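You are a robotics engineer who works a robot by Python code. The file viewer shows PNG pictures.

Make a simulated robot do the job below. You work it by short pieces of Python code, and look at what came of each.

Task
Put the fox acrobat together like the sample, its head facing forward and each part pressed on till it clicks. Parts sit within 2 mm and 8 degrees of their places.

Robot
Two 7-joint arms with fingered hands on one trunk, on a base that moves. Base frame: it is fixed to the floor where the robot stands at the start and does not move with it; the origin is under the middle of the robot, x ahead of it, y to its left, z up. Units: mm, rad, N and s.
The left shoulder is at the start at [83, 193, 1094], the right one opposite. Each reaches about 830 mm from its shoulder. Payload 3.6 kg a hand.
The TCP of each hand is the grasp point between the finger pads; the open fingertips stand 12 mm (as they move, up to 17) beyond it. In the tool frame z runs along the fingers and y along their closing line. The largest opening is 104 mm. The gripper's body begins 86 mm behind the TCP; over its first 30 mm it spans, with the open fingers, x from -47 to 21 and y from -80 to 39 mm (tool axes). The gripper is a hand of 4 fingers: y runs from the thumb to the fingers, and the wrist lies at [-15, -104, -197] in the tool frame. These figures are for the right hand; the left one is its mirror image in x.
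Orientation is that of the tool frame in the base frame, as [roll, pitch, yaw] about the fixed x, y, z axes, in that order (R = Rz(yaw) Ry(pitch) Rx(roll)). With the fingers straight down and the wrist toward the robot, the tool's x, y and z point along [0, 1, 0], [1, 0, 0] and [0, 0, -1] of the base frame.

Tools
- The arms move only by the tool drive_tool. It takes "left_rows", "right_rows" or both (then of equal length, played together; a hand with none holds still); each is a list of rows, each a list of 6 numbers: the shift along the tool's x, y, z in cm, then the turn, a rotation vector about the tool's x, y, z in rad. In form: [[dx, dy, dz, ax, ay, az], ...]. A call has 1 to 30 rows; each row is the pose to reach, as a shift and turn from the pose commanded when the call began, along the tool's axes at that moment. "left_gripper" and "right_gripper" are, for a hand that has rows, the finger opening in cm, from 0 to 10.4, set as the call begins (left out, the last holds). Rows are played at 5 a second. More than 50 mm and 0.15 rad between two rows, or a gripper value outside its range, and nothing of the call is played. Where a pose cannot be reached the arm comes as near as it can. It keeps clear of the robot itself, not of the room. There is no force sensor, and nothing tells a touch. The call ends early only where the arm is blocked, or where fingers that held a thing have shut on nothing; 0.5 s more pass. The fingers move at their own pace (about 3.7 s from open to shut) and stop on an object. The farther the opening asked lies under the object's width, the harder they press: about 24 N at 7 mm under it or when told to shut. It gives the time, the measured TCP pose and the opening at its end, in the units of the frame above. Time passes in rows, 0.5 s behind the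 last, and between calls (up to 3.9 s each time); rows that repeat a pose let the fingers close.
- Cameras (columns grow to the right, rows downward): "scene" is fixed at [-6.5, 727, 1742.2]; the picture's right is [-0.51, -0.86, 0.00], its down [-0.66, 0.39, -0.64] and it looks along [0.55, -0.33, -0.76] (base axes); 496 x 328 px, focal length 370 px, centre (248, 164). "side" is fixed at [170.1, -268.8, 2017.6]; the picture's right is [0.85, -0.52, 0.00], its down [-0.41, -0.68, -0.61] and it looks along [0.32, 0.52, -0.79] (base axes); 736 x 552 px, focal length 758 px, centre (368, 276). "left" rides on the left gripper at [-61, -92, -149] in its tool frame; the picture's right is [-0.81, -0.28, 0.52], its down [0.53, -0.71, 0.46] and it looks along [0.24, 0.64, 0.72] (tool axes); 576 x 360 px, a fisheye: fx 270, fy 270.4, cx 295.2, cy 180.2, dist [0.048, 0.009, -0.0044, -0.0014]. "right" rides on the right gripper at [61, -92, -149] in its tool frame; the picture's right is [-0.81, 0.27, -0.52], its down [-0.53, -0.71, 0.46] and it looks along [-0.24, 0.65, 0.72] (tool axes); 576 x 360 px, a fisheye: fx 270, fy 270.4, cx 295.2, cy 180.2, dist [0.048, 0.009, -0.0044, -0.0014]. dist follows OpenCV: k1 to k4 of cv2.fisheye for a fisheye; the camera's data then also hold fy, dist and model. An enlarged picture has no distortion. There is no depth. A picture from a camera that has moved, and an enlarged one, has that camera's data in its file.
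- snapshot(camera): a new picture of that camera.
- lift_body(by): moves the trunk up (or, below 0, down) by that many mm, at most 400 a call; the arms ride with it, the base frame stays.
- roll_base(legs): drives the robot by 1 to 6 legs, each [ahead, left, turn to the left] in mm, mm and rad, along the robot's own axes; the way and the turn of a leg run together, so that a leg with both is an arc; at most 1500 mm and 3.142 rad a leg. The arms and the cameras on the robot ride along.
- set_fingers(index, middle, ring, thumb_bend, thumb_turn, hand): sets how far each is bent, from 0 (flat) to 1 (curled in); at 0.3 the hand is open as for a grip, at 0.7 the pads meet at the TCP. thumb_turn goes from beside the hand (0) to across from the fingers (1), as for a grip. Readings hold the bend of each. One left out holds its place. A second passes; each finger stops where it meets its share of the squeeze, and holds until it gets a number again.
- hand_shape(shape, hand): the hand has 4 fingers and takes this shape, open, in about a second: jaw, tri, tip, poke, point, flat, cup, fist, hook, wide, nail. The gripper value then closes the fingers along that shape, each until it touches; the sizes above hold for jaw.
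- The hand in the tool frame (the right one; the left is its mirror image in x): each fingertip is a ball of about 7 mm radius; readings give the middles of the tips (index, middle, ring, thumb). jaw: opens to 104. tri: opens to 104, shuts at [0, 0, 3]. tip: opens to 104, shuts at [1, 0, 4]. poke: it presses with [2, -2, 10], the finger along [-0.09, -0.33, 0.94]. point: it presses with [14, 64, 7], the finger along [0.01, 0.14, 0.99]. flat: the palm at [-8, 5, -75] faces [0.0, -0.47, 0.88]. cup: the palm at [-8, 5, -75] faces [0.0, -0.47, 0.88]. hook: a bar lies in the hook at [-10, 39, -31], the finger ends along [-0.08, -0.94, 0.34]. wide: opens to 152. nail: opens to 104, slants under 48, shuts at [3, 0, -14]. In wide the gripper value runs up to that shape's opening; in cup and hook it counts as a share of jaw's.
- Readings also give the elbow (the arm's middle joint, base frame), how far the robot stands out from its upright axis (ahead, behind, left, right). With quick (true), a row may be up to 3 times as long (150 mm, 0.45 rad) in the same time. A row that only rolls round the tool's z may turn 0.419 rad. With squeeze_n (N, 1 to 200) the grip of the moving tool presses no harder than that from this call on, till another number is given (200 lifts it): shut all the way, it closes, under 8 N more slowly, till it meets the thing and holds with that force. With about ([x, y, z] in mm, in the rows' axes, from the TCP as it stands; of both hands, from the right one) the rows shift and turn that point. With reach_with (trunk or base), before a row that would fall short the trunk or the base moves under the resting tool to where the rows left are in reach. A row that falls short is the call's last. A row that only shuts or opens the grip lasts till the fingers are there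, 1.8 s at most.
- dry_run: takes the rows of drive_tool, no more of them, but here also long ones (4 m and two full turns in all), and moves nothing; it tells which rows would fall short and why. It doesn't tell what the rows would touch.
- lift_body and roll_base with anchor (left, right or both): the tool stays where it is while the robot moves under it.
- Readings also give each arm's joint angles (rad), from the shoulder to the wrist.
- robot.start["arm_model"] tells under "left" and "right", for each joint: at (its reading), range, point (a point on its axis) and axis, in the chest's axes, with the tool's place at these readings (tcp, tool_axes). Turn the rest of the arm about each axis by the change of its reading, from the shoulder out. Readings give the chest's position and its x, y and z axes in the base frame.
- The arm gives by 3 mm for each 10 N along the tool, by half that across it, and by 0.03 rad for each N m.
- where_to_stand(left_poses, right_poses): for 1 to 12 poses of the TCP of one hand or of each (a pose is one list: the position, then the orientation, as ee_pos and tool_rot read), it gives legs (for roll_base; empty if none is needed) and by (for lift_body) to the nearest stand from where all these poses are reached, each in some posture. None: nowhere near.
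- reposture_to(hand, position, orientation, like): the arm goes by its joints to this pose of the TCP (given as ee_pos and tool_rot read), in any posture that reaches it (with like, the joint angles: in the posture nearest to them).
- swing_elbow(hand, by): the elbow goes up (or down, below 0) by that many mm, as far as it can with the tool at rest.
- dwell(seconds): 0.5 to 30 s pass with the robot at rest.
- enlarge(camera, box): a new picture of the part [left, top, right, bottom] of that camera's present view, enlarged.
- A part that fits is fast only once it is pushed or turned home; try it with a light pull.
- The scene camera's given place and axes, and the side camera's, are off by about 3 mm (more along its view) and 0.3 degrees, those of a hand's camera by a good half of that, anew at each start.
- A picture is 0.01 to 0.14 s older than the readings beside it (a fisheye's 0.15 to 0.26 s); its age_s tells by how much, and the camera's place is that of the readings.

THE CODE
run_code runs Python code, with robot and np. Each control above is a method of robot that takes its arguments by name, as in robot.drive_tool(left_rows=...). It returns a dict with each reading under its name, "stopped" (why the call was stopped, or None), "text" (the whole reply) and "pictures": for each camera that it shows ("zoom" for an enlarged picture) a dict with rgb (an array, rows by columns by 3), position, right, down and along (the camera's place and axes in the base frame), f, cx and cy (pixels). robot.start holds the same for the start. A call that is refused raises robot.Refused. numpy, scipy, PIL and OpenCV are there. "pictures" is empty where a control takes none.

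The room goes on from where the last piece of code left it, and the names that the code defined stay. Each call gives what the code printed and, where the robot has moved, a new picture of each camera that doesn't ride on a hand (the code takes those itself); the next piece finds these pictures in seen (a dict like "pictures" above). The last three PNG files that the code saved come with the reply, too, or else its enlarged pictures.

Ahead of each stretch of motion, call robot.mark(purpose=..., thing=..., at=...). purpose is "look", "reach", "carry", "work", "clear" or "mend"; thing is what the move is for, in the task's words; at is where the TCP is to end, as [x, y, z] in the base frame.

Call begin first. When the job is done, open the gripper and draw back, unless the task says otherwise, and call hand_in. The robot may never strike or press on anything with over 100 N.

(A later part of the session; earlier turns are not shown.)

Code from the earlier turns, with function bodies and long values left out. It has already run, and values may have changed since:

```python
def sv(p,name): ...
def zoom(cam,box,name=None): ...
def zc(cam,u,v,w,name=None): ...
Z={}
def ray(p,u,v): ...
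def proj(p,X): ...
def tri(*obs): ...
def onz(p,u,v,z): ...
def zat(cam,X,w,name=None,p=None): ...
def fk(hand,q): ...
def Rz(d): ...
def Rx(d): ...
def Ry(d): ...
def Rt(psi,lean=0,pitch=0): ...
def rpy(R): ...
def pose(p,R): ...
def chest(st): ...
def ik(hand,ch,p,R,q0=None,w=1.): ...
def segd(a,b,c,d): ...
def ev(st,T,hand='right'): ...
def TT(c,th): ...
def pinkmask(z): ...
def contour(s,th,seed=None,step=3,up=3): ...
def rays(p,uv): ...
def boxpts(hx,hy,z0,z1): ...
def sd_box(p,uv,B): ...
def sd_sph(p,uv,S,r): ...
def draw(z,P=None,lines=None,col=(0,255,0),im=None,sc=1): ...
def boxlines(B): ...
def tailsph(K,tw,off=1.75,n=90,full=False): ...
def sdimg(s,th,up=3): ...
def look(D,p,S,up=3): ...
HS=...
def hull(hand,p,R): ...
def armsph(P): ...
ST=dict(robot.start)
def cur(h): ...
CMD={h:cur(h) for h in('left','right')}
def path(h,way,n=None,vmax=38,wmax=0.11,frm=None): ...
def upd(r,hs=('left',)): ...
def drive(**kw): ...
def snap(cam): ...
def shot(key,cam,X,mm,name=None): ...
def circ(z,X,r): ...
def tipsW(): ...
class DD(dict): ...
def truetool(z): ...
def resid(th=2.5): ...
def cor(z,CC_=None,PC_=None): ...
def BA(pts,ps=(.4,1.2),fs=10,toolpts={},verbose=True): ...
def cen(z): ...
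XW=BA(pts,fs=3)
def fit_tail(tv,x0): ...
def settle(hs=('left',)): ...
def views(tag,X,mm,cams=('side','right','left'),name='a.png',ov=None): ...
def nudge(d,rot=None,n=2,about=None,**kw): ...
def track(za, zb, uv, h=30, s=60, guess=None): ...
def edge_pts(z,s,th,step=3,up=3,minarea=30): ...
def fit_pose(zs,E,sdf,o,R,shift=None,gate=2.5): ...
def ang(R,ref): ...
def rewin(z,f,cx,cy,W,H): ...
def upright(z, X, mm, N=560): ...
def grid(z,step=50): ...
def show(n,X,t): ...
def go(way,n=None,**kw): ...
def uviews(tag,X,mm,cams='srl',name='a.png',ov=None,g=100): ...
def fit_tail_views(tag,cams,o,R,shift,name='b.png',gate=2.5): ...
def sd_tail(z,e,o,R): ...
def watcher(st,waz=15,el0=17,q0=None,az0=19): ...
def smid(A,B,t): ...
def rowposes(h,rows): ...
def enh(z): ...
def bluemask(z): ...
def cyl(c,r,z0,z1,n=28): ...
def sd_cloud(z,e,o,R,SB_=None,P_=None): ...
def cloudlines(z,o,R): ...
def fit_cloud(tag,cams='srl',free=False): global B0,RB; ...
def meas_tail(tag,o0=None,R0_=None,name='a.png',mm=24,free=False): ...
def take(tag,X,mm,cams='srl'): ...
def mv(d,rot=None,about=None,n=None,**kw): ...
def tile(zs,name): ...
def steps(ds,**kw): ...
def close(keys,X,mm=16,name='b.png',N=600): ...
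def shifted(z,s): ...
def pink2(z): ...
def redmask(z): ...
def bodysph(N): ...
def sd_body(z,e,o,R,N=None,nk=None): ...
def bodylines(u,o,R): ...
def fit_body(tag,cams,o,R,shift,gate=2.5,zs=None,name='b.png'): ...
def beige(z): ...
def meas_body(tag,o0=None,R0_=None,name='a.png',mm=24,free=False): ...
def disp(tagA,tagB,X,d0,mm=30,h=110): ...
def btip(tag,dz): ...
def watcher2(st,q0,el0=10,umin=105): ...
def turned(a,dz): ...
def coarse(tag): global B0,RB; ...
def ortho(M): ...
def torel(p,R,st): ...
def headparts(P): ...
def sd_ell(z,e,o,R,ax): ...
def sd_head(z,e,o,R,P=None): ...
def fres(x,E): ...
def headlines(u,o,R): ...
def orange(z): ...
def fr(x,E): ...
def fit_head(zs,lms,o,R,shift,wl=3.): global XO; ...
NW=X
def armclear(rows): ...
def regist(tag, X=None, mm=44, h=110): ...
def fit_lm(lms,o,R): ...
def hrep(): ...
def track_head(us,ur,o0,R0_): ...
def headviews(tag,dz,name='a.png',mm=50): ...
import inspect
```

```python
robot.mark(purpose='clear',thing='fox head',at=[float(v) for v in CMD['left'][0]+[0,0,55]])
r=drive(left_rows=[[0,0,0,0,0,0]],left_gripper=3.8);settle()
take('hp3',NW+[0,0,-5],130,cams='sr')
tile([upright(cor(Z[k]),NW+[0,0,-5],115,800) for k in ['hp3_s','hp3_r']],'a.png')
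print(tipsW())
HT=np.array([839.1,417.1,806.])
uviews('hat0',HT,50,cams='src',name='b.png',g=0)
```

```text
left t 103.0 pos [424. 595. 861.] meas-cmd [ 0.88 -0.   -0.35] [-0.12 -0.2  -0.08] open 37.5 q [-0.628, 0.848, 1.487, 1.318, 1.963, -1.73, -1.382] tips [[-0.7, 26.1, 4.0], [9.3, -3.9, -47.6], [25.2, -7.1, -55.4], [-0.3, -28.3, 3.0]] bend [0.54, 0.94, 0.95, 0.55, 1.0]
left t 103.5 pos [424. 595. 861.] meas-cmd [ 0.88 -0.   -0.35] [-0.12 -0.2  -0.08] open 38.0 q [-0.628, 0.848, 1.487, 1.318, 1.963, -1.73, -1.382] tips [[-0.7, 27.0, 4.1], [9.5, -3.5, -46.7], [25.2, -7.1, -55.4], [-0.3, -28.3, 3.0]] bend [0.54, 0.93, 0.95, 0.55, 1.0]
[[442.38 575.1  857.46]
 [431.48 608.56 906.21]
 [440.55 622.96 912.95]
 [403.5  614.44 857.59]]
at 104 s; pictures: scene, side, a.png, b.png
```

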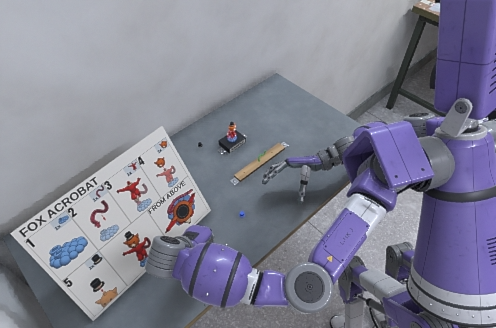

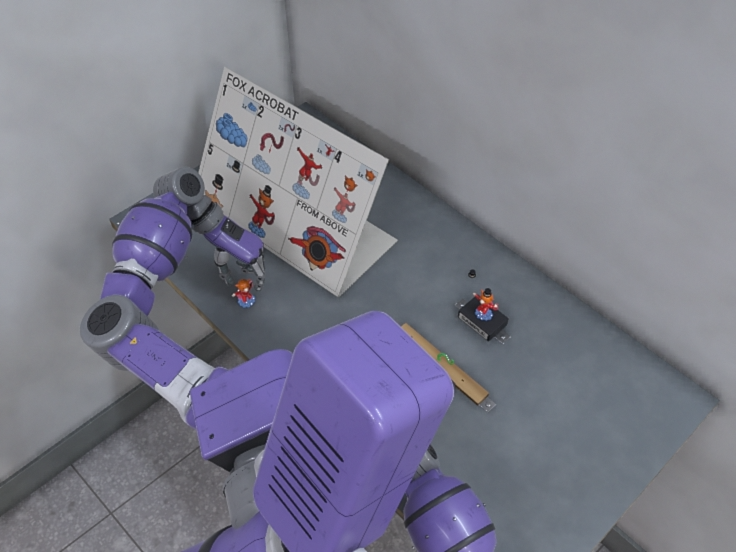

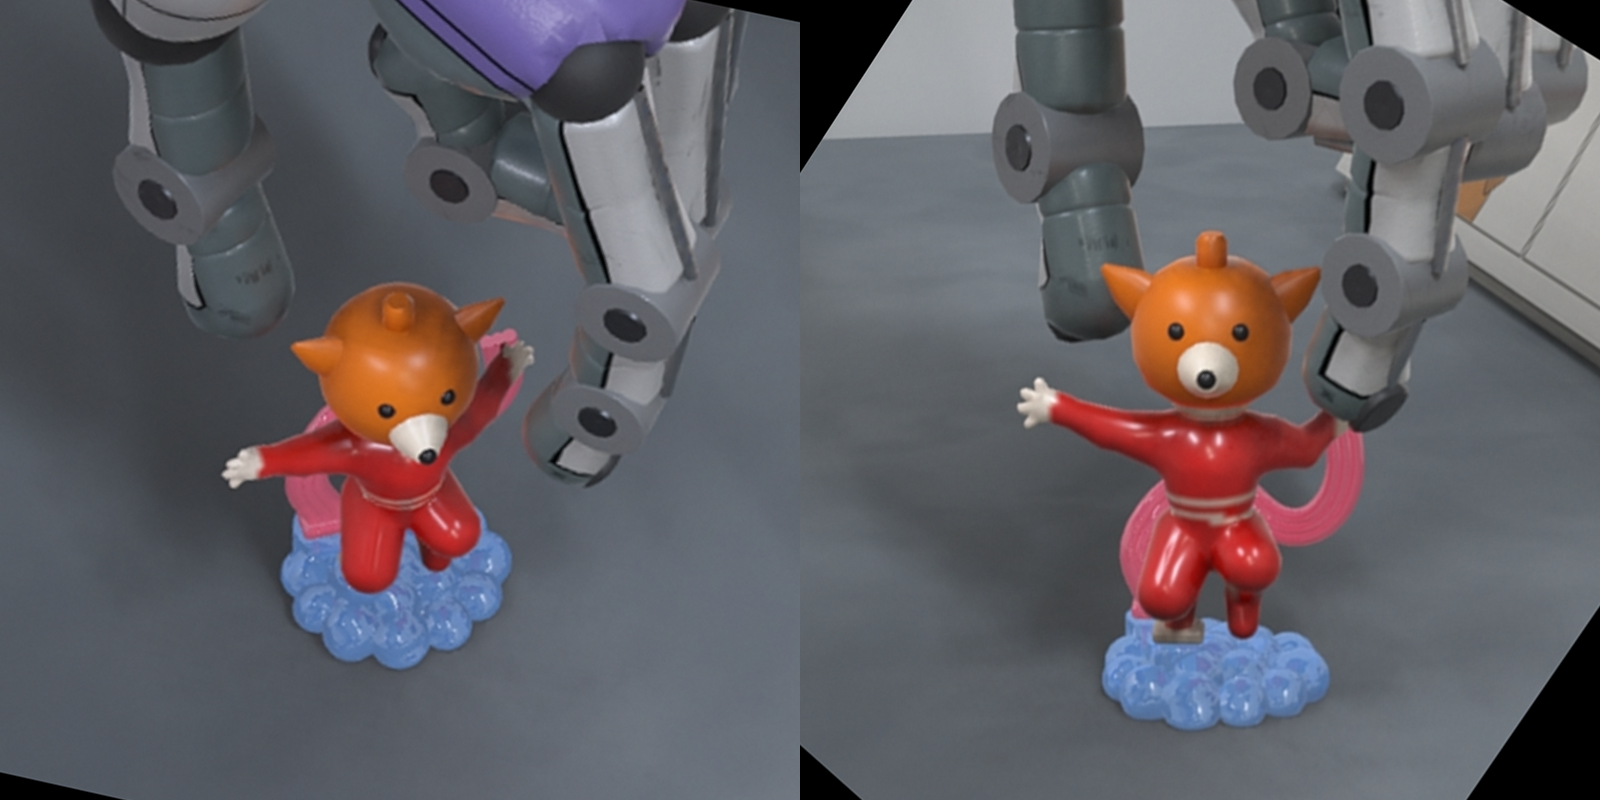

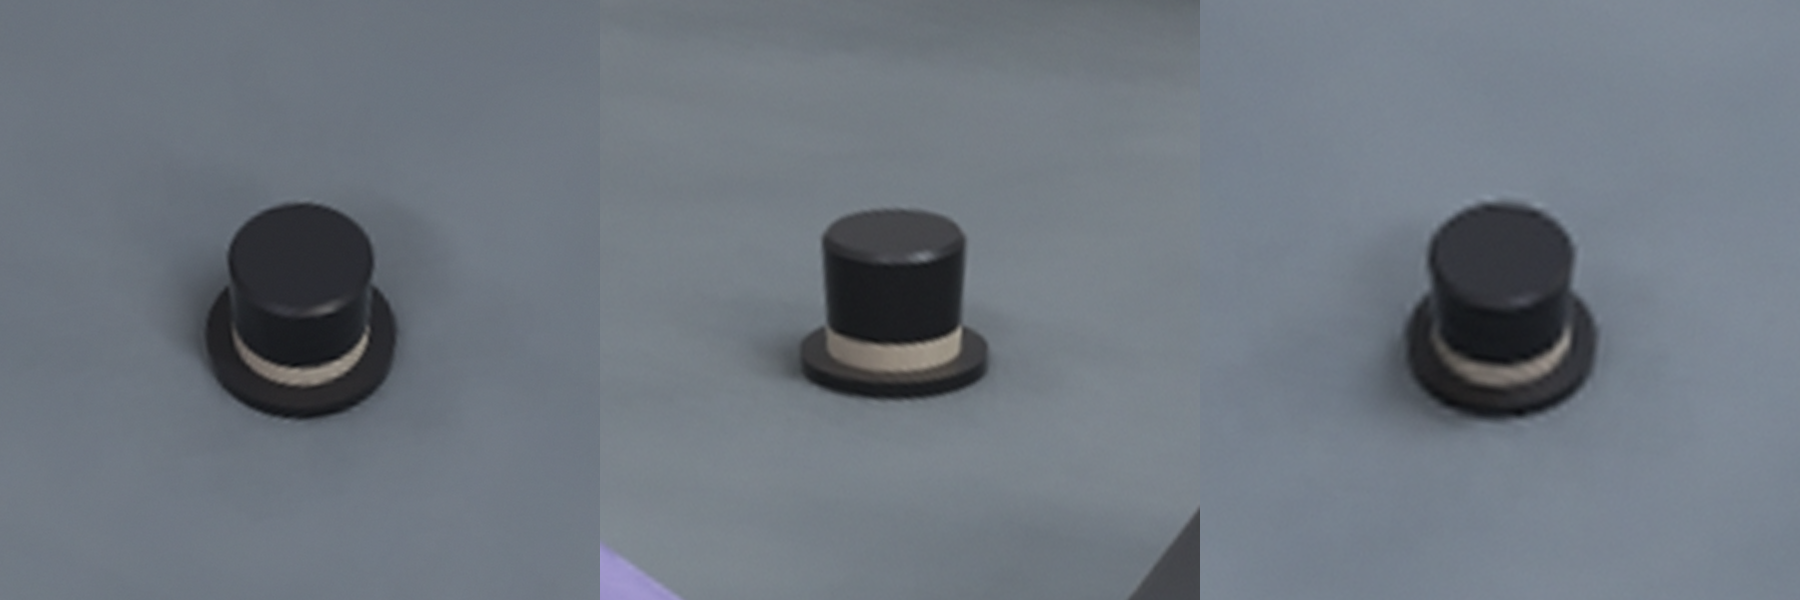

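```python
ps=cor(snap('side'));pc=cor(snap('scene'))
cTL=tri((ps,225,68),(pc,10,234))[0];cTR=tri((ps,389,160),(pc,163,126))[0];cBR=tri((ps,338,295),(pc,212,210))[0];cBL=cBR+cTL-cTR
cKR=onz(ps,398,240,802);cKL=cKR+cTL-cTR
print(cTL,cTR,cBR,cBL,cKR)
print('table back edge',onz(ps,400,165,800),onz(ps,720,402,800),onz(ps,520,262,800))
def quad(a,b,c,n=22):
    s,t=np.meshgrid(np.linspace(0,1,n),np.linspace(0,1,n));return a+s.reshape(-1,1)*(b-a)+t.reshape(-1,1)*(c-a)
CARD=np.vstack([quad(cBR,cBL,cTR,30),quad(cBR,cBL,cKR)])
SAMP=np.vstack([cyl((786,316),32,830,875),cyl((786,316),14,890,905)])
FIG=np.vstack([cyl(NW,2.5,860,869)])
def envclear(rows,step=2):
    ch=(np.array(ST['chest position']),np.array(ST['chest axes']).T);ql=ST['left_joint angles'];out=[]
    for pl,Rl in rowposes('left',rows)[::-1][::step][::-1]:
        ql,el,ml,Pl=ik('left',ch,pl,Rl,ql,3.);A,ra=map(np.concatenate,zip(hull('left',pl,Rl),armsph(Pl)))
        out.append([*pl]+[(np.linalg.norm(A[:,None]-B[None],axis=2)-ra[:,None]).min() for B in (CARD,SAMP)]+[el,ml*100])
    print(np.round(out));print(ql)
print(HS)
p0,R0_=CMD['left']
for psi in (-10,-25):
    RH=Rt(psi)
    way=[(p0+[0,0,35],R0_),(p0+[12,-22,78],R0_),(np.array([520,450,965.]),Rt(-30)),(np.array([680,405,965.]),RH),(np.array([815,414,925.]),RH),(np.array([839,417,850.]),RH)]
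    rows=path('left',way,frm=CMD['left']);print(psi,len(rows));envclear(rows);armclear(rows)
    print(robot.dry_run(left_rows=rows)['text'][:400])
```

```text
[ 584.83  954.27 1058.64] [ 720.85  555.97 1062.28] [577.44 506.99 810.4 ] [441.42 905.29 806.76] [760.61 571.22 802.  ]
table back edge [886.01 757.12 800.  ] [1048.28  -46.04  800.  ] [942.73 393.24 800.  ]
[[ -15. -104. -197.   65.]
 [ -15.  -60. -140.   45.]
 [ -10.  -10.  -95.   42.]
 [ -10.   35.  -55.   38.]
 [ -11.   59.  -10.   28.]
 [   0.  -52.  -45.   18.]
 [   0.  -60.    2.    9.]
 [  65. -100. -160.   35.]]
-10 24
[[423. 595. 873.  79. 338.   0.  31.]
 [424. 594. 906.  95. 339.   0.  26.]
 [440. 564. 944. 109. 315.   0.  26.]
 [475. 501. 960. 103. 258.   0.  39.]
 [523. 448. 965. 101. 199.   0.  45.]
 [586. 422. 965.  98. 142.   0.  42.]
 [660. 406. 965. 100.  91.   0.  52.]
 [735. 407. 959.  90.  73.   0.  76.]
 [804. 413. 934.  66.  87.   0.  85.]
 [829. 415. 900.  48.  73.   0.  74.]
 [838. 417. 864.  38.  67.   0.  69.]
 [839. 417. 850.  33.  63.   0.  68.]]
[-0.46  1.89  0.64  1.25  1.94 -0.59 -0.11]
[90. 90. 90. 90. 90. 90. 90. 90. 90. 90. 90. 90.]
every row is in reach
left fingertips at the last pose, as now bent (base frame): [[866.0, 411.0, 846.0], [837.0, 426.0, 897.0], [837.0, 443.0, 906.0], [812.0, 422.0, 847.0]]
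-25 24
[[423. 595. 873.  79. 338.   0.  31.]
 [424. 594. 906.  95. 339.   0.  26.]
 [440. 564. 944. 109. 315.   0.  26.]
 [475. 501. 960. 103. 258.   0.  39.]
 [523. 448. 965. 101. 199.   0.  45.]
 [586. 422. 965. 103. 140.   0.  47.]
 [660. 406. 965.  99.  84.   0.  62.]
 [735. 407. 959.  76.  61.   0.  79.]
 [804. 413. 934.  45.  77.   0.  82.]
 [829. 415. 900.  27.  78.   0.  67.]
 [838. 417. 864.  17.  69.   0.  55.]
 [839. 417. 850.  13.  65.   0.  50.]]
[-0.65  1.89  0.87  1.09  2.24 -0.73 -0.65]
[90. 90. 90. 90. 90. 87. 90. 90. 90. 90. 90. 90.]
every row is in reach
left fingertips at the last pose, as now bent (base frame): [[863.0, 405.0, 846.0], [839.0, 427.0, 897.0], [843.0, 443.0, 906.0], [814.0, 429.0, 847.0]]
at 104 s; pictures: scene, side
```

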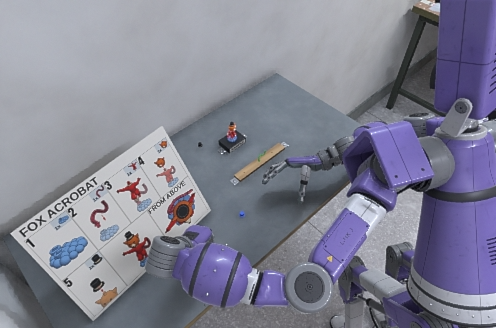

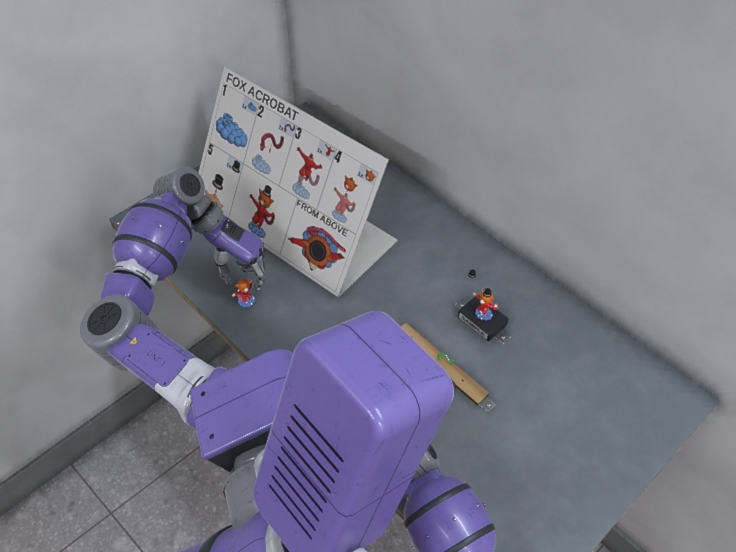

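```python
ch=(np.array(ST['chest position']),np.array(ST['chest axes']).T)
for psi in (-5,5,12,20):
    RH=Rt(psi)
    for q0 in ([-0.46,1.89,0.64,1.25,1.94,-0.59,-0.11],[0.5,1.3,1.5,1.25,1.94,-0.59,-0.11]):
      for w in (3,0.001):
        ql,el,ml,Pl=ik('left',ch,np.array([839,417,812.]),RH,np.array(q0),w);A,ra=map(np.concatenate,zip(hull('left',np.array([839,417,812.]),RH),armsph(Pl)))
        D=[(np.linalg.norm(A[:,None]-B[None],axis=2)-ra[:,None]).min(1) for B in (CARD,SAMP)]
        print(psi,[(round(d.min()),d.argmin()) for d in D],round(el,1),ql,'elbow',Pl[3],'wrist',Pl[5])
```

```text
-5 [(32, np.int64(16)), (52, np.int64(7))] 0.0 [-0.51  1.94  0.53  1.26  1.91 -0.45  0.06] elbow [ 474.29  444.29 1132.16] wrist [ 736.39  440.98 1009.29]
-5 [(32, np.int64(16)), (52, np.int64(7))] 0.0 [-0.5   1.94  0.52  1.26  1.92 -0.44  0.05] elbow [ 474.88  443.65 1133.4 ] wrist [ 736.39  440.99 1009.29]
-5 [(23, np.int64(16)), (52, np.int64(7))] 0.0 [ 1.19  1.19 -0.49  1.26  1.2  -0.98  0.05] elbow [ 447.07  449.58 1004.52] wrist [ 736.39  440.99 1009.29]
-5 [(23, np.int64(16)), (52, np.int64(7))] 0.0 [ 1.19  1.19 -0.49  1.26  1.2  -0.98  0.05] elbow [ 447.07  449.55 1004.44] wrist [ 736.39  440.99 1009.29]
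5 [(47, np.int64(16)), (41, np.int64(7))] 0.0 [-0.43  1.98  0.41  1.32  1.62 -0.43  0.54] elbow [ 478.79  438.42 1145.42] wrist [ 733.79  422.77 1009.29]
5 [(47, np.int64(16)), (41, np.int64(7))] 0.0 [-0.44  1.98  0.43  1.32  1.61 -0.44  0.54] elbow [ 478.08  439.28 1143.98] wrist [ 733.79  422.77 1009.29]
5 [(38, np.int64(16)), (41, np.int64(7))] 0.0 [ 1.09  1.1  -0.29  1.32  0.95 -1.09  0.27] elbow [446.3  439.86 979.94] wrist [ 733.79  422.79 1009.29]
5 [(38, np.int64(16)), (41, np.int64(7))] 0.0 [ 1.08  1.1  -0.27  1.32  0.94 -1.1   0.26] elbow [446.42 439.03 978.36] wrist [ 733.79  422.78 1009.29]
12 [(60, np.int64(16)), (35, np.int64(7))] 0.0 [-0.38  2.06  0.28  1.36  1.49 -0.42  0.85] elbow [ 487.99  426.84 1161.13] wrist [ 733.87  409.88 1009.29]
12 [(60, np.int64(16)), (35, np.int64(7))] 0.0 [-0.38  2.06  0.28  1.36  1.5  -0.42  0.85] elbow [ 488.13  426.65 1161.36] wrist [ 733.88  409.88 1009.29]
12 [(47, np.int64(16)), (35, np.int64(7))] 0.0 [ 1.12  1.13 -0.38  1.36  0.88 -1.1   0.47] elbow [447.08 443.   987.96] wrist [ 733.88  409.9  1009.29]
12 [(47, np.int64(16)), (35, np.int64(7))] 0.0 [ 1.1   1.11 -0.33  1.36  0.86 -1.12  0.45] elbow [447.29 440.05 981.74] wrist [ 733.88  409.9  1009.29]
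20 [(70, np.int64(16)), (32, np.int64(7))] 0.0 [-0.41  2.04  0.37  1.38  1.31 -0.55  1.11] elbow [ 488.19  428.22 1155.43] wrist [ 735.89  395.29 1009.28]
20 [(77, np.int64(16)), (32, np.int64(7))] 0.0 [-0.34  2.19  0.12  1.38  1.43 -0.39  1.18] elbow [ 504.77  402.72 1183.44] wrist [ 735.89  395.29 1009.28]
20 [(57, np.int64(16)), (32, np.int64(7))] 0.0 [ 1.19  1.16 -0.51  1.38  0.82 -1.13  0.69] elbow [450.85 444.43 997.4 ] wrist [ 735.9   395.31 1009.29]
20 [(57, np.int64(16)), (32, np.int64(7))] 0.0 [ 1.19  1.16 -0.51  1.38  0.82 -1.13  0.69] elbow [450.85 444.37 997.25] wrist [ 735.9   395.31 1009.29]
at 104 s; pictures: none, as the robot has not moved
```

```python
RH=Rt(6);p0,R0_=CMD['left']
way=[(p0+[0,0,35],R0_),(p0+[12,-22,76],R0_),(np.array([520,450,958.]),Rt(-20)),(np.array([680,410,958.]),RH),(np.array([812,415,920.]),RH),(np.array([840,417,842.]),RH)]
rows=path('left',way,frm=CMD['left']);print(len(rows));envclear(rows);mc=armclear(rows)
t=robot.dry_run(left_rows=rows)['text'];print(t[:200])
if mc>40 and t.startswith('every row'):
    robot.mark(purpose='reach',thing='black hat',at=[840,417,812.5])
    r=drive(left_rows=rows);print(r['stopped']);settle()
    print(ST['left_elbow'],cur('right'))
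    uviews('hat1',HT+[0,0,15],90,cams='lrs',name='a.png',g=0)
```

```text
24
[[423. 595. 874.  79. 338.   0.  31.]
 [424. 594. 906.  95. 339.   0.  26.]
 [441. 563. 941. 107. 313.   0.  27.]
 [475. 500. 954.  96. 256.   0.  43.]
 [522. 449. 958.  89. 199.   0.  37.]
 [586. 425. 958.  81. 146.   0.  34.]
 [660. 411. 958.  84. 102.   0.  44.]
 [735. 411. 951.  90.  86.   0.  68.]
 [803. 414. 927.  87.  77.   0.  87.]
 [829. 416. 892.  68.  56.   0.  75.]
 [838. 417. 856.  58.  50.   0.  64.]
 [840. 417. 842.  54.  47.   0.  62.]]
[-0.36  1.94  0.47  1.35  1.57 -0.55  0.54]
[90. 90. 90. 90. 90. 90. 82. 90. 90. 90. 90. 90.]
every row is in reach
left fingertips at the last pose, as now bent (base frame): [[867.0, 419.0, 838.0], [835.0, 426.0, 889.0], [831.0, 441.0, 898.0], [812.0, 414.0, 839.0]]
left t 108.7 pos [840.3 415.8 840.7] meas-cmd [ 0.3 -1.2 -1.3] [-0.22 -0.06  0.03] open 38.1 q [-0.864, 1.805, 1.216, 1.351, 1.353, -0.763, 0.503] tips [[-0.7, 27.0, 4.1], [9.5, -3.5, -46.7], [25.2, -7.1, -55.4], [-0.1, -26.7, 2.8]] bend [0.54, 0.93, 0.95, 0.55, 1.0]
None
left t 109.2 pos [840.4 415.7 840.8] meas-cmd [ 0.4 -1.3 -1.2] [-0.22 -0.06  0.03] open 38.1 q [-0.864, 1.805, 1.216, 1.351, 1.353, -0.763, 0.504] tips [[-0.7, 27.0, 4.1], [9.5, -3.5, -46.7], [25.2, -7.1, -55.4], [-0.1, -26.7, 2.8]] bend [0.54, 0.93, 0.95, 0.55, 1.0]
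[455.7, 461.9, 1097.2] (array([490. , 313.7, 870.2]), array([[-0.4 ,  0.85, -0.34],
       [ 0.38,  0.49,  0.79],
       [ 0.83,  0.19, -0.52]]))
at 109 s; pictures: scene, side, a.png
```

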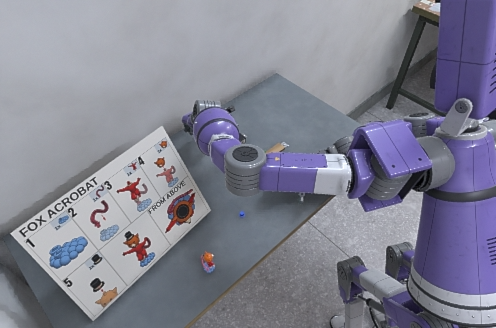

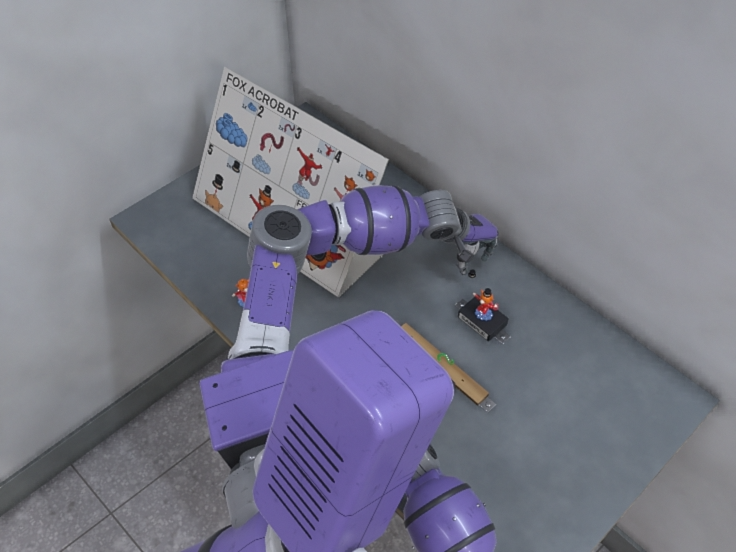

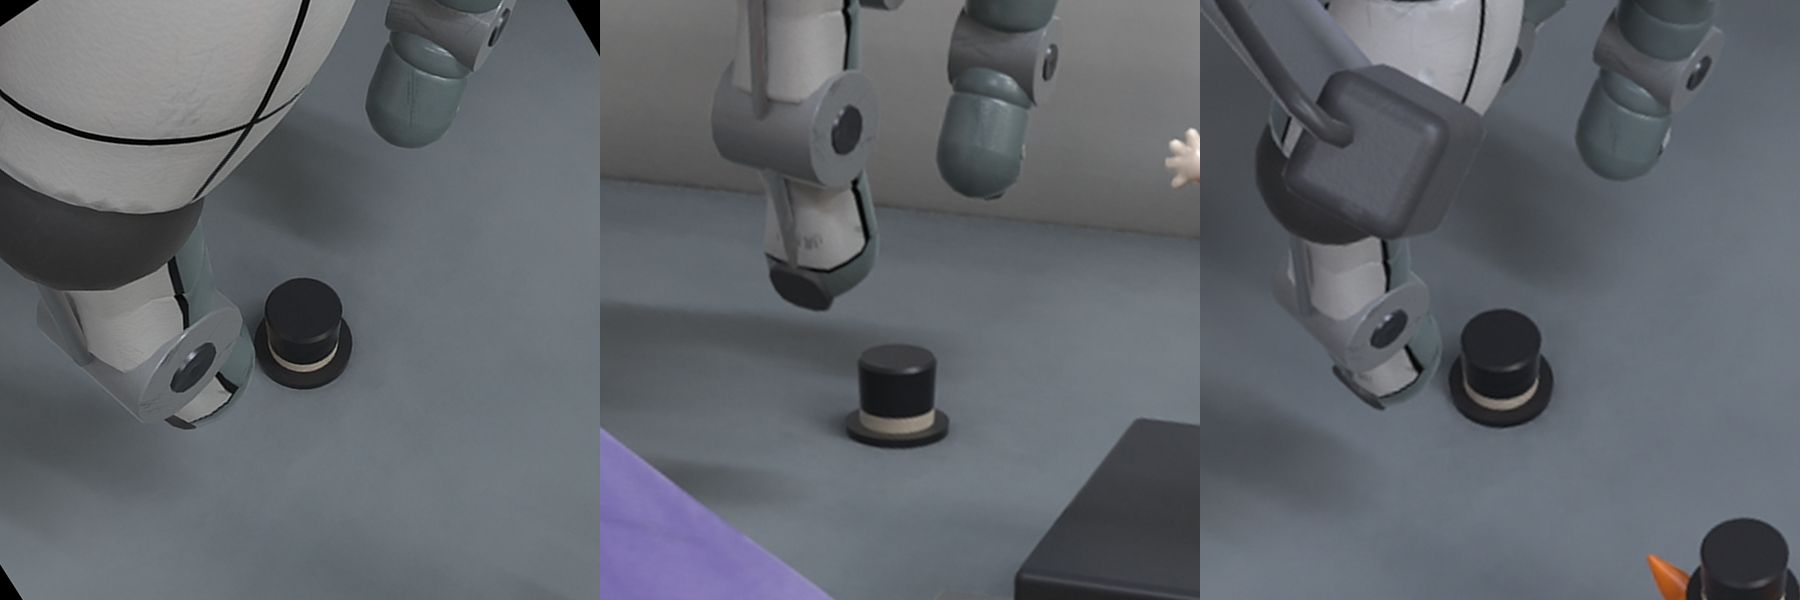

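```python
def hatlines(c,ax=(0,0,1)):
    ax=np.array(ax,float);a=np.cross(ax,[1,0,0]);a/=np.linalg.norm(a);b=np.cross(ax,a);t=np.linspace(0,2*np.pi,50)[:,None]
    return [c+ax*h+r*(a*np.cos(t)+b*np.sin(t)) for h,r in((-0.5,6.0),(-12,7.85),(-10.6,7.85))]
HTOP=np.array([839.1,417.1,811.7]);T=tipsW()[[0,3]]
uu=[upright(cor(Z['hat1_'+c]),HT+[0,0,18],75,900) for c in 'lrs']
ims=[dict(rgb=draw(u,lines=hatlines(HTOP)+[circ(u,t,6.8) for t in T])) for u in uu]
tile([grid(i,100) for i in ims[:2]],'a.png');tile([grid(ims[2],100)],'b.png')
for u in uu: print(proj(u,T),proj(u,HTOP))
print(T)
```

```text
[[659.61 146.31]
 [274.27 600.24]] [450.   525.92]
[[612.27 220.69]
 [330.31 377.87]] [450.   588.82]
[[686.18 165.79]
 [266.29 540.18]] [450.   541.78]
[[867.33 417.82 836.72]
 [813.86 412.79 837.98]]
at 109 s; pictures: a.png, b.png
```

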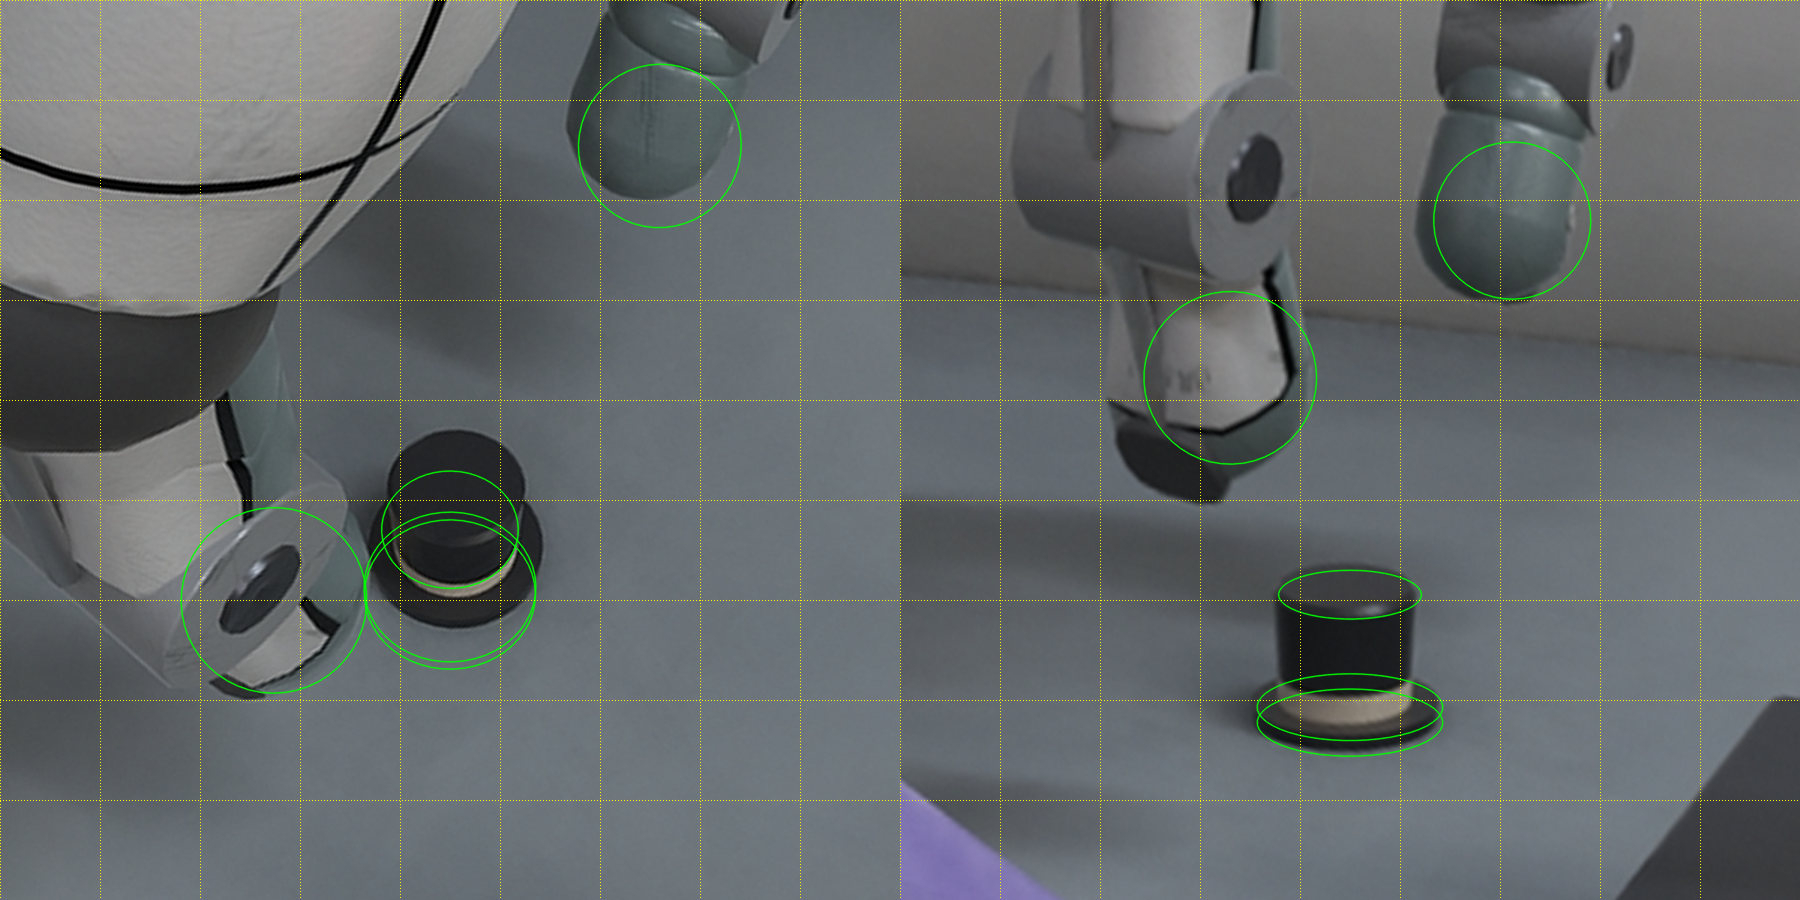

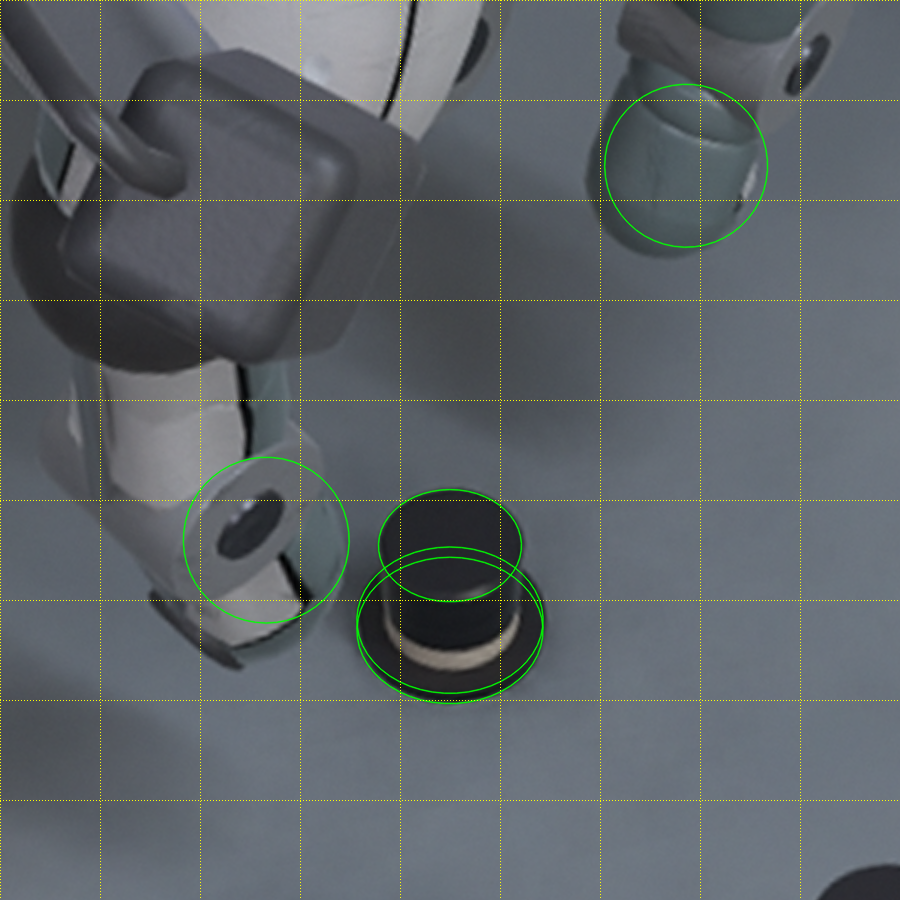

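```python
ul,ur,us=uu
h,res=tri((ur,446,585),(us,451,540));print('hat',h,res)
# shift the left camera so the hat agrees
q=np.array([456,485.]);d=(q-proj(ul,h))*75/900*np.linalg.norm(h-ul['position'])/np.linalg.norm(HT+[0,0,18]-ul['position']);ul2=dict(ul,position=ul['position']-d[0]*ul['right']-d[1]*ul['down'])
for nm,a,b,c in (('ix',(645,121),(592,228),(664,181)),('th',(283,600),(235,392),(267,570)),('thd',(259,589),(355,178),(249,525))):
    X1,r1=tri((ur,*b),(us,*c));X2,r2=tri((ul2,*a),(ur,*b),(us,*c));print(nm,X1,np.linalg.norm(r1,axis=1),X2,np.linalg.norm(r2,axis=1),'rel hat (hand axes)',Rz(6).T@(X1-h),Rz(6).T@(X2-h),'in CMD tool',CMD['left'][1].T@(X2-CMD['left'][0]))
```

```text
hat [839.1  417.25 811.95] [array([-0.09,  0.18,  0.06]), array([ 0.09, -0.18, -0.06])]
ix [864.89 418.23 836.55] [0.19 0.19] [864.94 418.29 836.53] [0.06 0.16 0.21] rel hat (hand axes) [25.76 -1.72 24.6 ] [25.81 -1.67 24.58] in CMD tool [-1.33 24.93  5.47]
th [811.42 415.54 836.05] [3.99 3.99] [810.93 413.58 836.51] [2.7  5.33 2.73] rel hat (hand axes) [-27.71   1.19  24.1 ] [-28.39  -0.71  24.56] in CMD tool [ -0.37 -29.26   5.49]
thd [802.76 403.22 858.42] [0.14 0.14] [802.88 403.31 858.37] [0.07 0.14 0.17] rel hat (hand axes) [-37.6  -10.16  46.47] [-37.47 -10.08  46.41] in CMD tool [ -9.74 -38.35 -16.37]
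at 109 s; pictures: none, as the robot has not moved
```

```python
X2,r2=tri((ul2,283,600),(ur,331,392),(us,267,570));print(X2,np.linalg.norm(r2,axis=1),Rz(6).T@(X2-h),CMD['left'][1].T@(X2-CMD['left'][0]))
print(XW['thd'],XW['ixd'],XW['ixb'])
X3,r3=tri((ur,720,57),(us,808,60));print(X3,np.linalg.norm(r3,axis=1),CMD['left'][1].T@(X3-CMD['left'][0]))
for pit in (0,-3):
  for psi,le in ((-45,6),(-30,0),(-30,6),(-15,0),(-5,0)):
    ql,el,ml,Pl=ik('left',ch,NW+[0,0,28],Rt(psi,le,pit),np.array([-0.628, 0.848, 1.487, 1.318, 1.963, -1.73, -1.382]),3.);print(pit,psi,le,round(el,2),round(ml,2),ql)
```

```text
[811.3  410.58 837.88] [0.36 0.43 0.46] [-28.34  -3.73  25.93] [ -3.38 -29.21   4.12]
[664.64 232.27 900.78] [714.53 241.65 882.49] [700.62 243.74 871.44]
[874.31 411.01 850.63] [0.23 0.23] [-9.54 33.5  -8.63]
0 -45 6 0.02 0.31 [-0.73  0.85  1.53  1.35  2.02 -1.7  -1.37]
0 -30 0 0.01 0.46 [-0.62  0.69  1.58  1.57  1.87 -1.55 -1.13]
0 -30 6 0.01 0.41 [-0.65  0.75  1.56  1.46  1.93 -1.6  -1.12]
0 -15 0 0.01 0.54 [-0.57  0.61  1.6   1.69  1.74 -1.47 -0.86]
0 -5 0 0.01 0.59 [-0.53  0.56  1.61  1.78  1.64 -1.42 -0.67]
-3 -45 6 0.02 0.3 [-0.72  0.85  1.52  1.31  2.06 -1.71 -1.41]
-3 -30 0 0.01 0.46 [-0.61  0.68  1.58  1.54  1.91 -1.55 -1.17]
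-3 -30 6 0.01 0.41 [-0.64  0.74  1.56  1.44  1.97 -1.6  -1.15]
-3 -15 0 0.01 0.56 [-0.55  0.59  1.6   1.68  1.77 -1.45 -0.89]
-3 -5 0 0.0 0.61 [-0.51  0.53  1.61  1.78  1.67 -1.4  -0.7 ]
at 109 s; pictures: none, as the robot has not moved
```

```python
PINT=np.array([-1.4,-2.0,4.9]);RG=Rt(6,0,-3);HTOP=h.copy()
pg=HTOP+[0,0,-3.3]-RG@PINT;print(pg)
robot.mark(purpose='reach',thing='black hat',at=[float(v) for v in pg])
r=go([(pg+[0,0,2.0],RG)],n=5,left_gripper=1.8);settle()
take('hat2',HT+[0,0,5],70,cams='lrs')
uu=[upright(cor(Z['hat2_'+c]),HT+[0,0,5],50,900) for c in 'lrs']
tile([grid(i,100) for i in uu[:2]],'a.png');tile([grid(uu[2],100)],'b.png')
```

```text
[840.68 418.83 813.65]
left t 110.4 pos [841.3 419.1 815.6] meas-cmd [ 0.62  0.27 -0.05] [-0.13  0.15 -0.03] open 19.3 q [-0.915, 1.796, 1.176, 1.368, 1.274, -0.637, 0.59] tips [[-0.6, 16.6, 4.3], [9.5, -3.5, -46.7], [25.2, -7.1, -55.4], [-1.2, -17.6, 2.8]] bend [0.63, 0.93, 0.95, 0.63, 1.0]
left t 110.9 pos [841.4 419.2 815.8] meas-cmd [0.72 0.37 0.15] [-0.13  0.15 -0.03] open 19.3 q [-0.915, 1.796, 1.176, 1.368, 1.274, -0.637, 0.588] tips [[-0.6, 16.6, 4.3], [9.5, -3.5, -46.7], [25.2, -7.1, -55.4], [-1.2, -17.6, 2.8]] bend [0.63, 0.93, 0.95, 0.63, 1.0]
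at 111 s; pictures: scene, side, a.png, b.png
```

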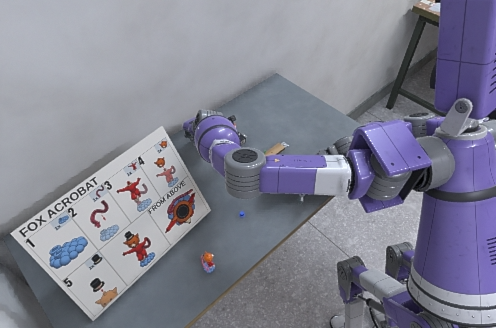

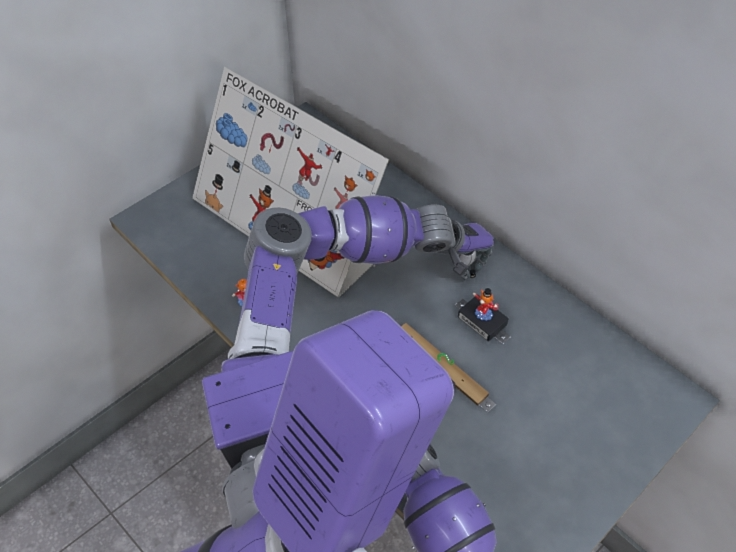

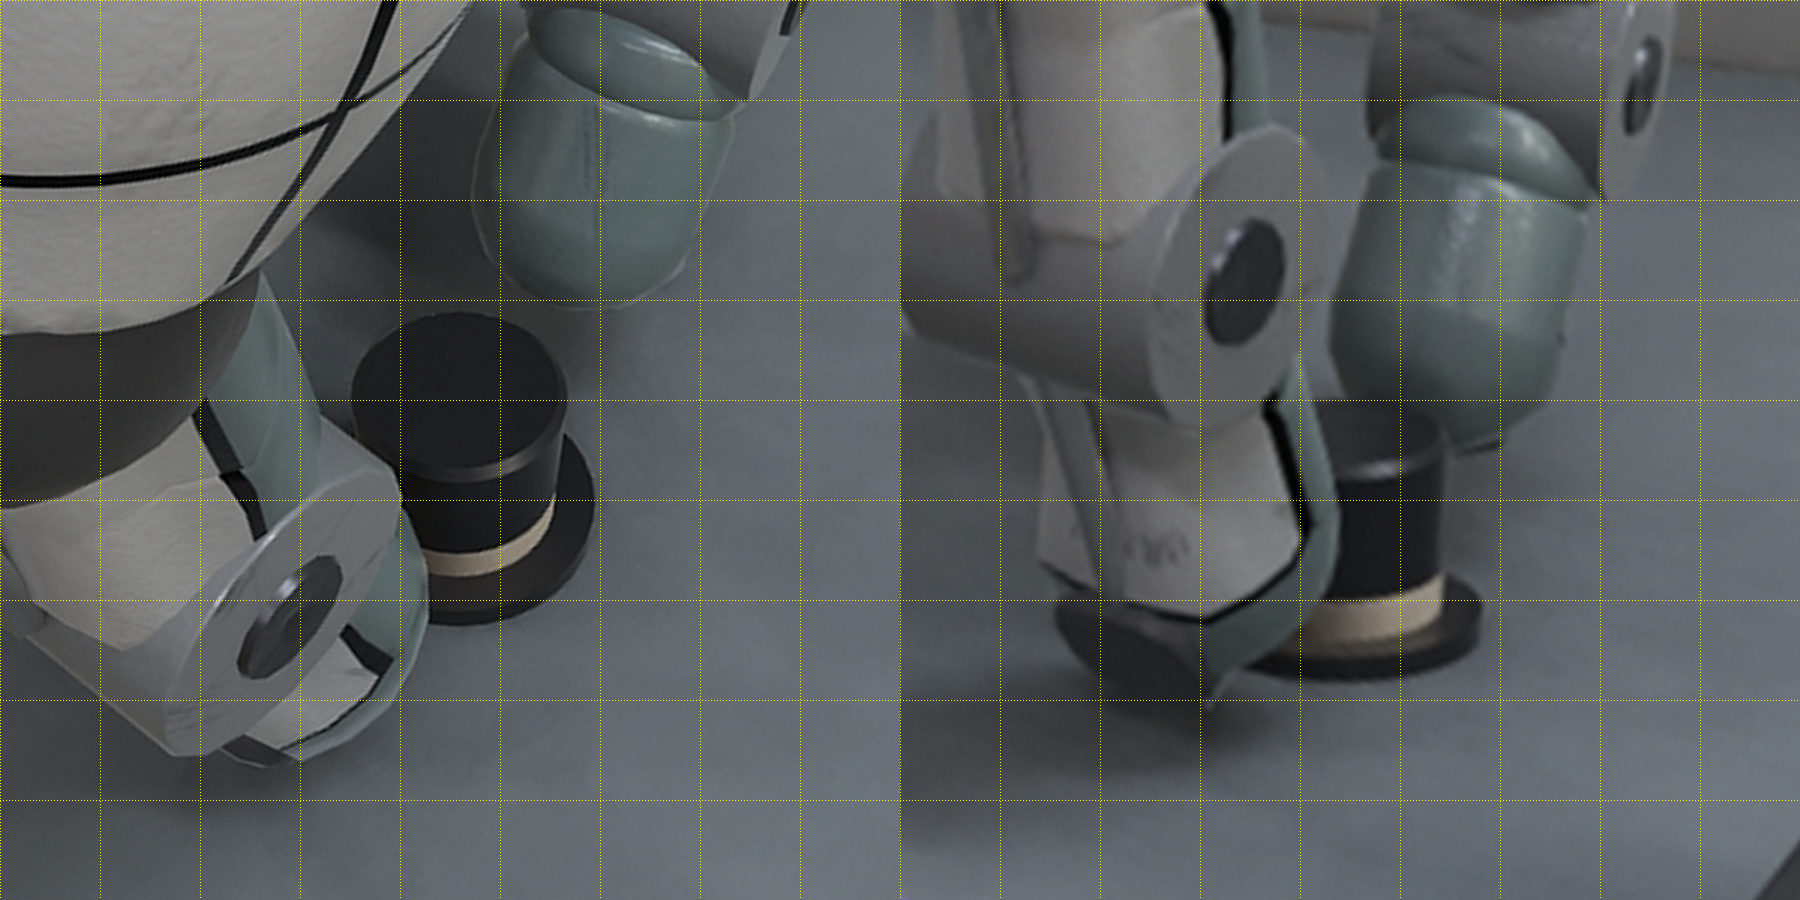

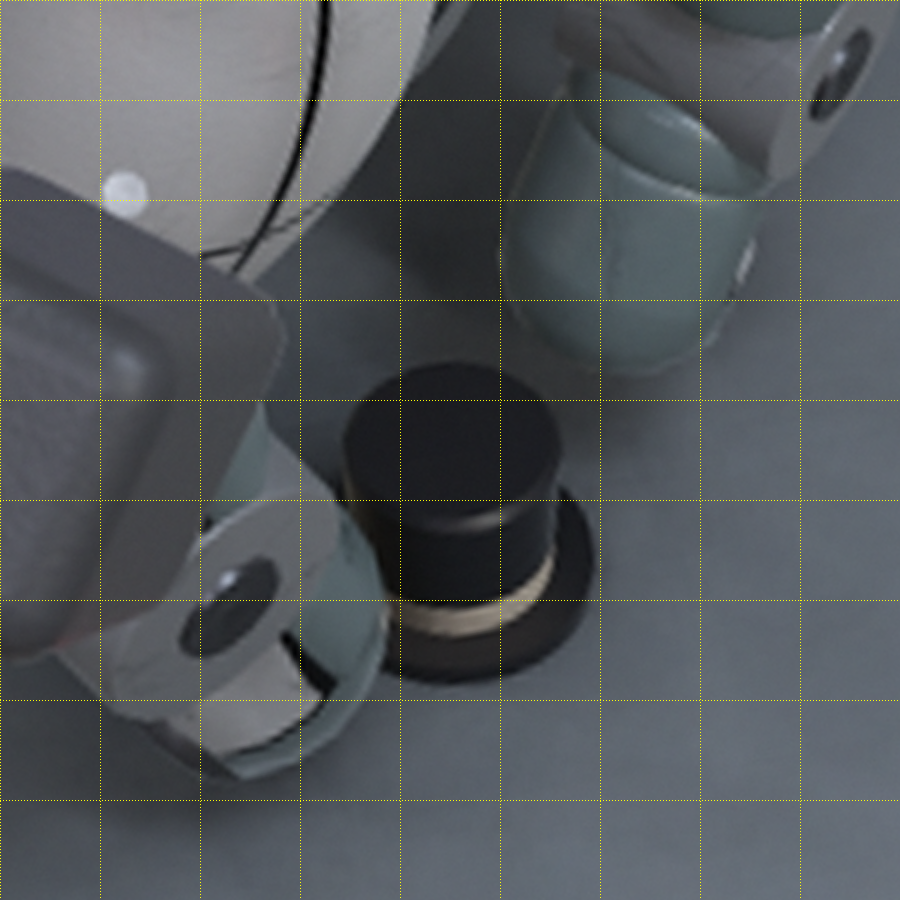

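```python
ul,ur,us=uu
h,res=tri((ur,444,432),(us,451,437));print('hat',h,np.linalg.norm(res,axis=1))
d=(np.array([459,390.])-proj(ul,h))*50/900;ul2=dict(ul,position=ul['position']-d[0]*ul['right']-d[1]*ul['down'])
for nm,a,b,c in (('ix',(584,197),(546,332),(618,261)),('ixd',None,(743,87),(841,75)),('th',(305,595),(317,545),(271,620)),('thd',(290,617),(345,281),(229,607)),('nail',(285,764),(311,708),(243,780))):
    X2,r2=tri(*([(ul2,*a)] if a else []),(ur,*b),(us,*c));print(nm,np.linalg.norm(r2,axis=1),'rel hat top (hand axes)',Rz(6).T@(X2-h),'in CMD tool',CMD['left'][1].T@(X2-CMD['left'][0]))
```

```text
hat [839.23 417.37 811.92] [0.17 0.17]
ix [0.13 0.27 0.39] rel hat top (hand axes) [15.03  0.59  1.01] in CMD tool [-0.7  13.27  3.41]
ixd [0.29 0.29] rel hat top (hand axes) [25.12 -7.12 13.8 ] in CMD tool [-8.41 24.01 -8.82]
th [0.13 0.21 0.31] rel hat top (hand axes) [-15.21   0.38  -1.63] in CMD tool [ -0.91 -17.06   4.47]
thd [0.15 0.25 0.21] rel hat top (hand axes) [-28.05  -7.69  18.65] in CMD tool [ -8.99 -28.83 -16.46]
nail [0.29 0.19 0.47] rel hat top (hand axes) [-20.85  -1.97  -8.71] in CMD tool [ -3.26 -23.07  11.24]
at 111 s; pictures: none, as the robot has not moved
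```

```python
p,R=CMD['left'];pin=p+R@np.array([-0.8,-1.9,4.0]);RG=Rt(6,0,-2)
pg=pin+Rz(6)@np.array([0.1,-0.5,-2.9])-RG@np.array([-0.8,-1.9,4.0])
robot.mark(purpose='reach',thing='black hat',at=[float(v) for v in pg])
r=go([(pg,RG)],n=2);settle()
take('hat3',HT+[0,0,5],70,cams='lrs')
uu=[upright(cor(Z['hat3_'+c]),HT+[0,0,5],50,900) for c in 'lrs']
ua=[upright(cor(Z['hat2_'+c]),HT+[0,0,5],50,900) for c in 'lrs']
out={}
for nm,b,c in (('ixd',(743,87),(841,75)),('thd',(345,281),(229,607))):
    X2,r2=tri((uu[1],*track(ua[1],uu[1],b,45,80)),(uu[2],*track(ua[2],uu[2],c,40,80)));out[nm]=Rz(6).T@(X2-h);print(nm,np.linalg.norm(r2,axis=1),out[nm])
dl=(out['ixd']-[25.12,-7.12,13.8]+out['thd']-[-28.05,-7.69,18.65])/2;print('moved',dl)
if abs(dl[1]+0.5)<0.5 and dl[2]<-2.3:
    r=drive(left_rows=[[0,0,0,0,0,0]],left_gripper=0,squeeze_n=7);settle()
    take('hat4',HT+[0,0,5],70,cams='lrs')
    uu=[upright(cor(Z['hat4_'+c]),HT+[0,0,5],50,900) for c in 'lrs']
tile([grid(i,100) for i in uu[:2]],'a.png');tile([grid(uu[2],100)],'b.png')
```

```text
left t 112.1 pos [841.5 418.7 812.8] meas-cmd [0.6  0.35 0.08] [-0.26 -0.24  0.03] open 19.3 q [-0.92, 1.808, 1.173, 1.349, 1.299, -0.639, 0.572] tips [[-0.6, 16.6, 4.3], [9.5, -3.5, -46.7], [25.2, -7.1, -55.4], [-1.2, -17.6, 2.8]] bend [0.63, 0.93, 0.95, 0.63, 1.0]
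left t 112.6 pos [841.5 418.9 812.8] meas-cmd [0.6  0.55 0.08] [-0.26 -0.24  0.03] open 19.7 q [-0.92, 1.808, 1.173, 1.347, 1.299, -0.639, 0.572] tips [[-0.6, 16.6, 4.3], [9.5, -3.5, -46.7], [25.2, -7.1, -55.4], [-1.2, -17.6, 2.8]] bend [0.63, 0.93, 0.95, 0.63, 1.0]
ixd [0.27 0.27] [25.93 -7.56 10.69]
thd [0.12 0.12] [-27.29  -8.25  16.32]
moved [ 0.79 -0.5  -2.72]
left t 113.9 pos [841.1 418.8 812.5] meas-cmd [ 0.2   0.45 -0.22] [-0.16 -0.11  0.09] open 9.4 q [-0.92, 1.808, 1.173, 1.349, 1.299, -0.637, 0.572] tips [[-0.6, 10.9, 3.6], [9.1, -2.8, -50.7], [25.0, -6.8, -59.6], [0.2, -11.2, 3.3]] bend [0.67, 0.96, 0.98, 0.67, 1.0]
left t 114.4 pos [841.1 418.8 812.5] meas-cmd [ 0.2   0.45 -0.22] [-0.16 -0.11  0.09] open 9.5 q [-0.92, 1.808, 1.173, 1.349, 1.299, -0.637, 0.572] tips [[-0.6, 10.9, 3.6], [7.6, -3.3, -55.6], [25.1, -6.1, -64.9], [0.2, -11.2, 3.3]] bend [0.67, 0.99, 1.0, 0.67, 1.0]
at 114 s; pictures: scene, side, a.png, b.png
```

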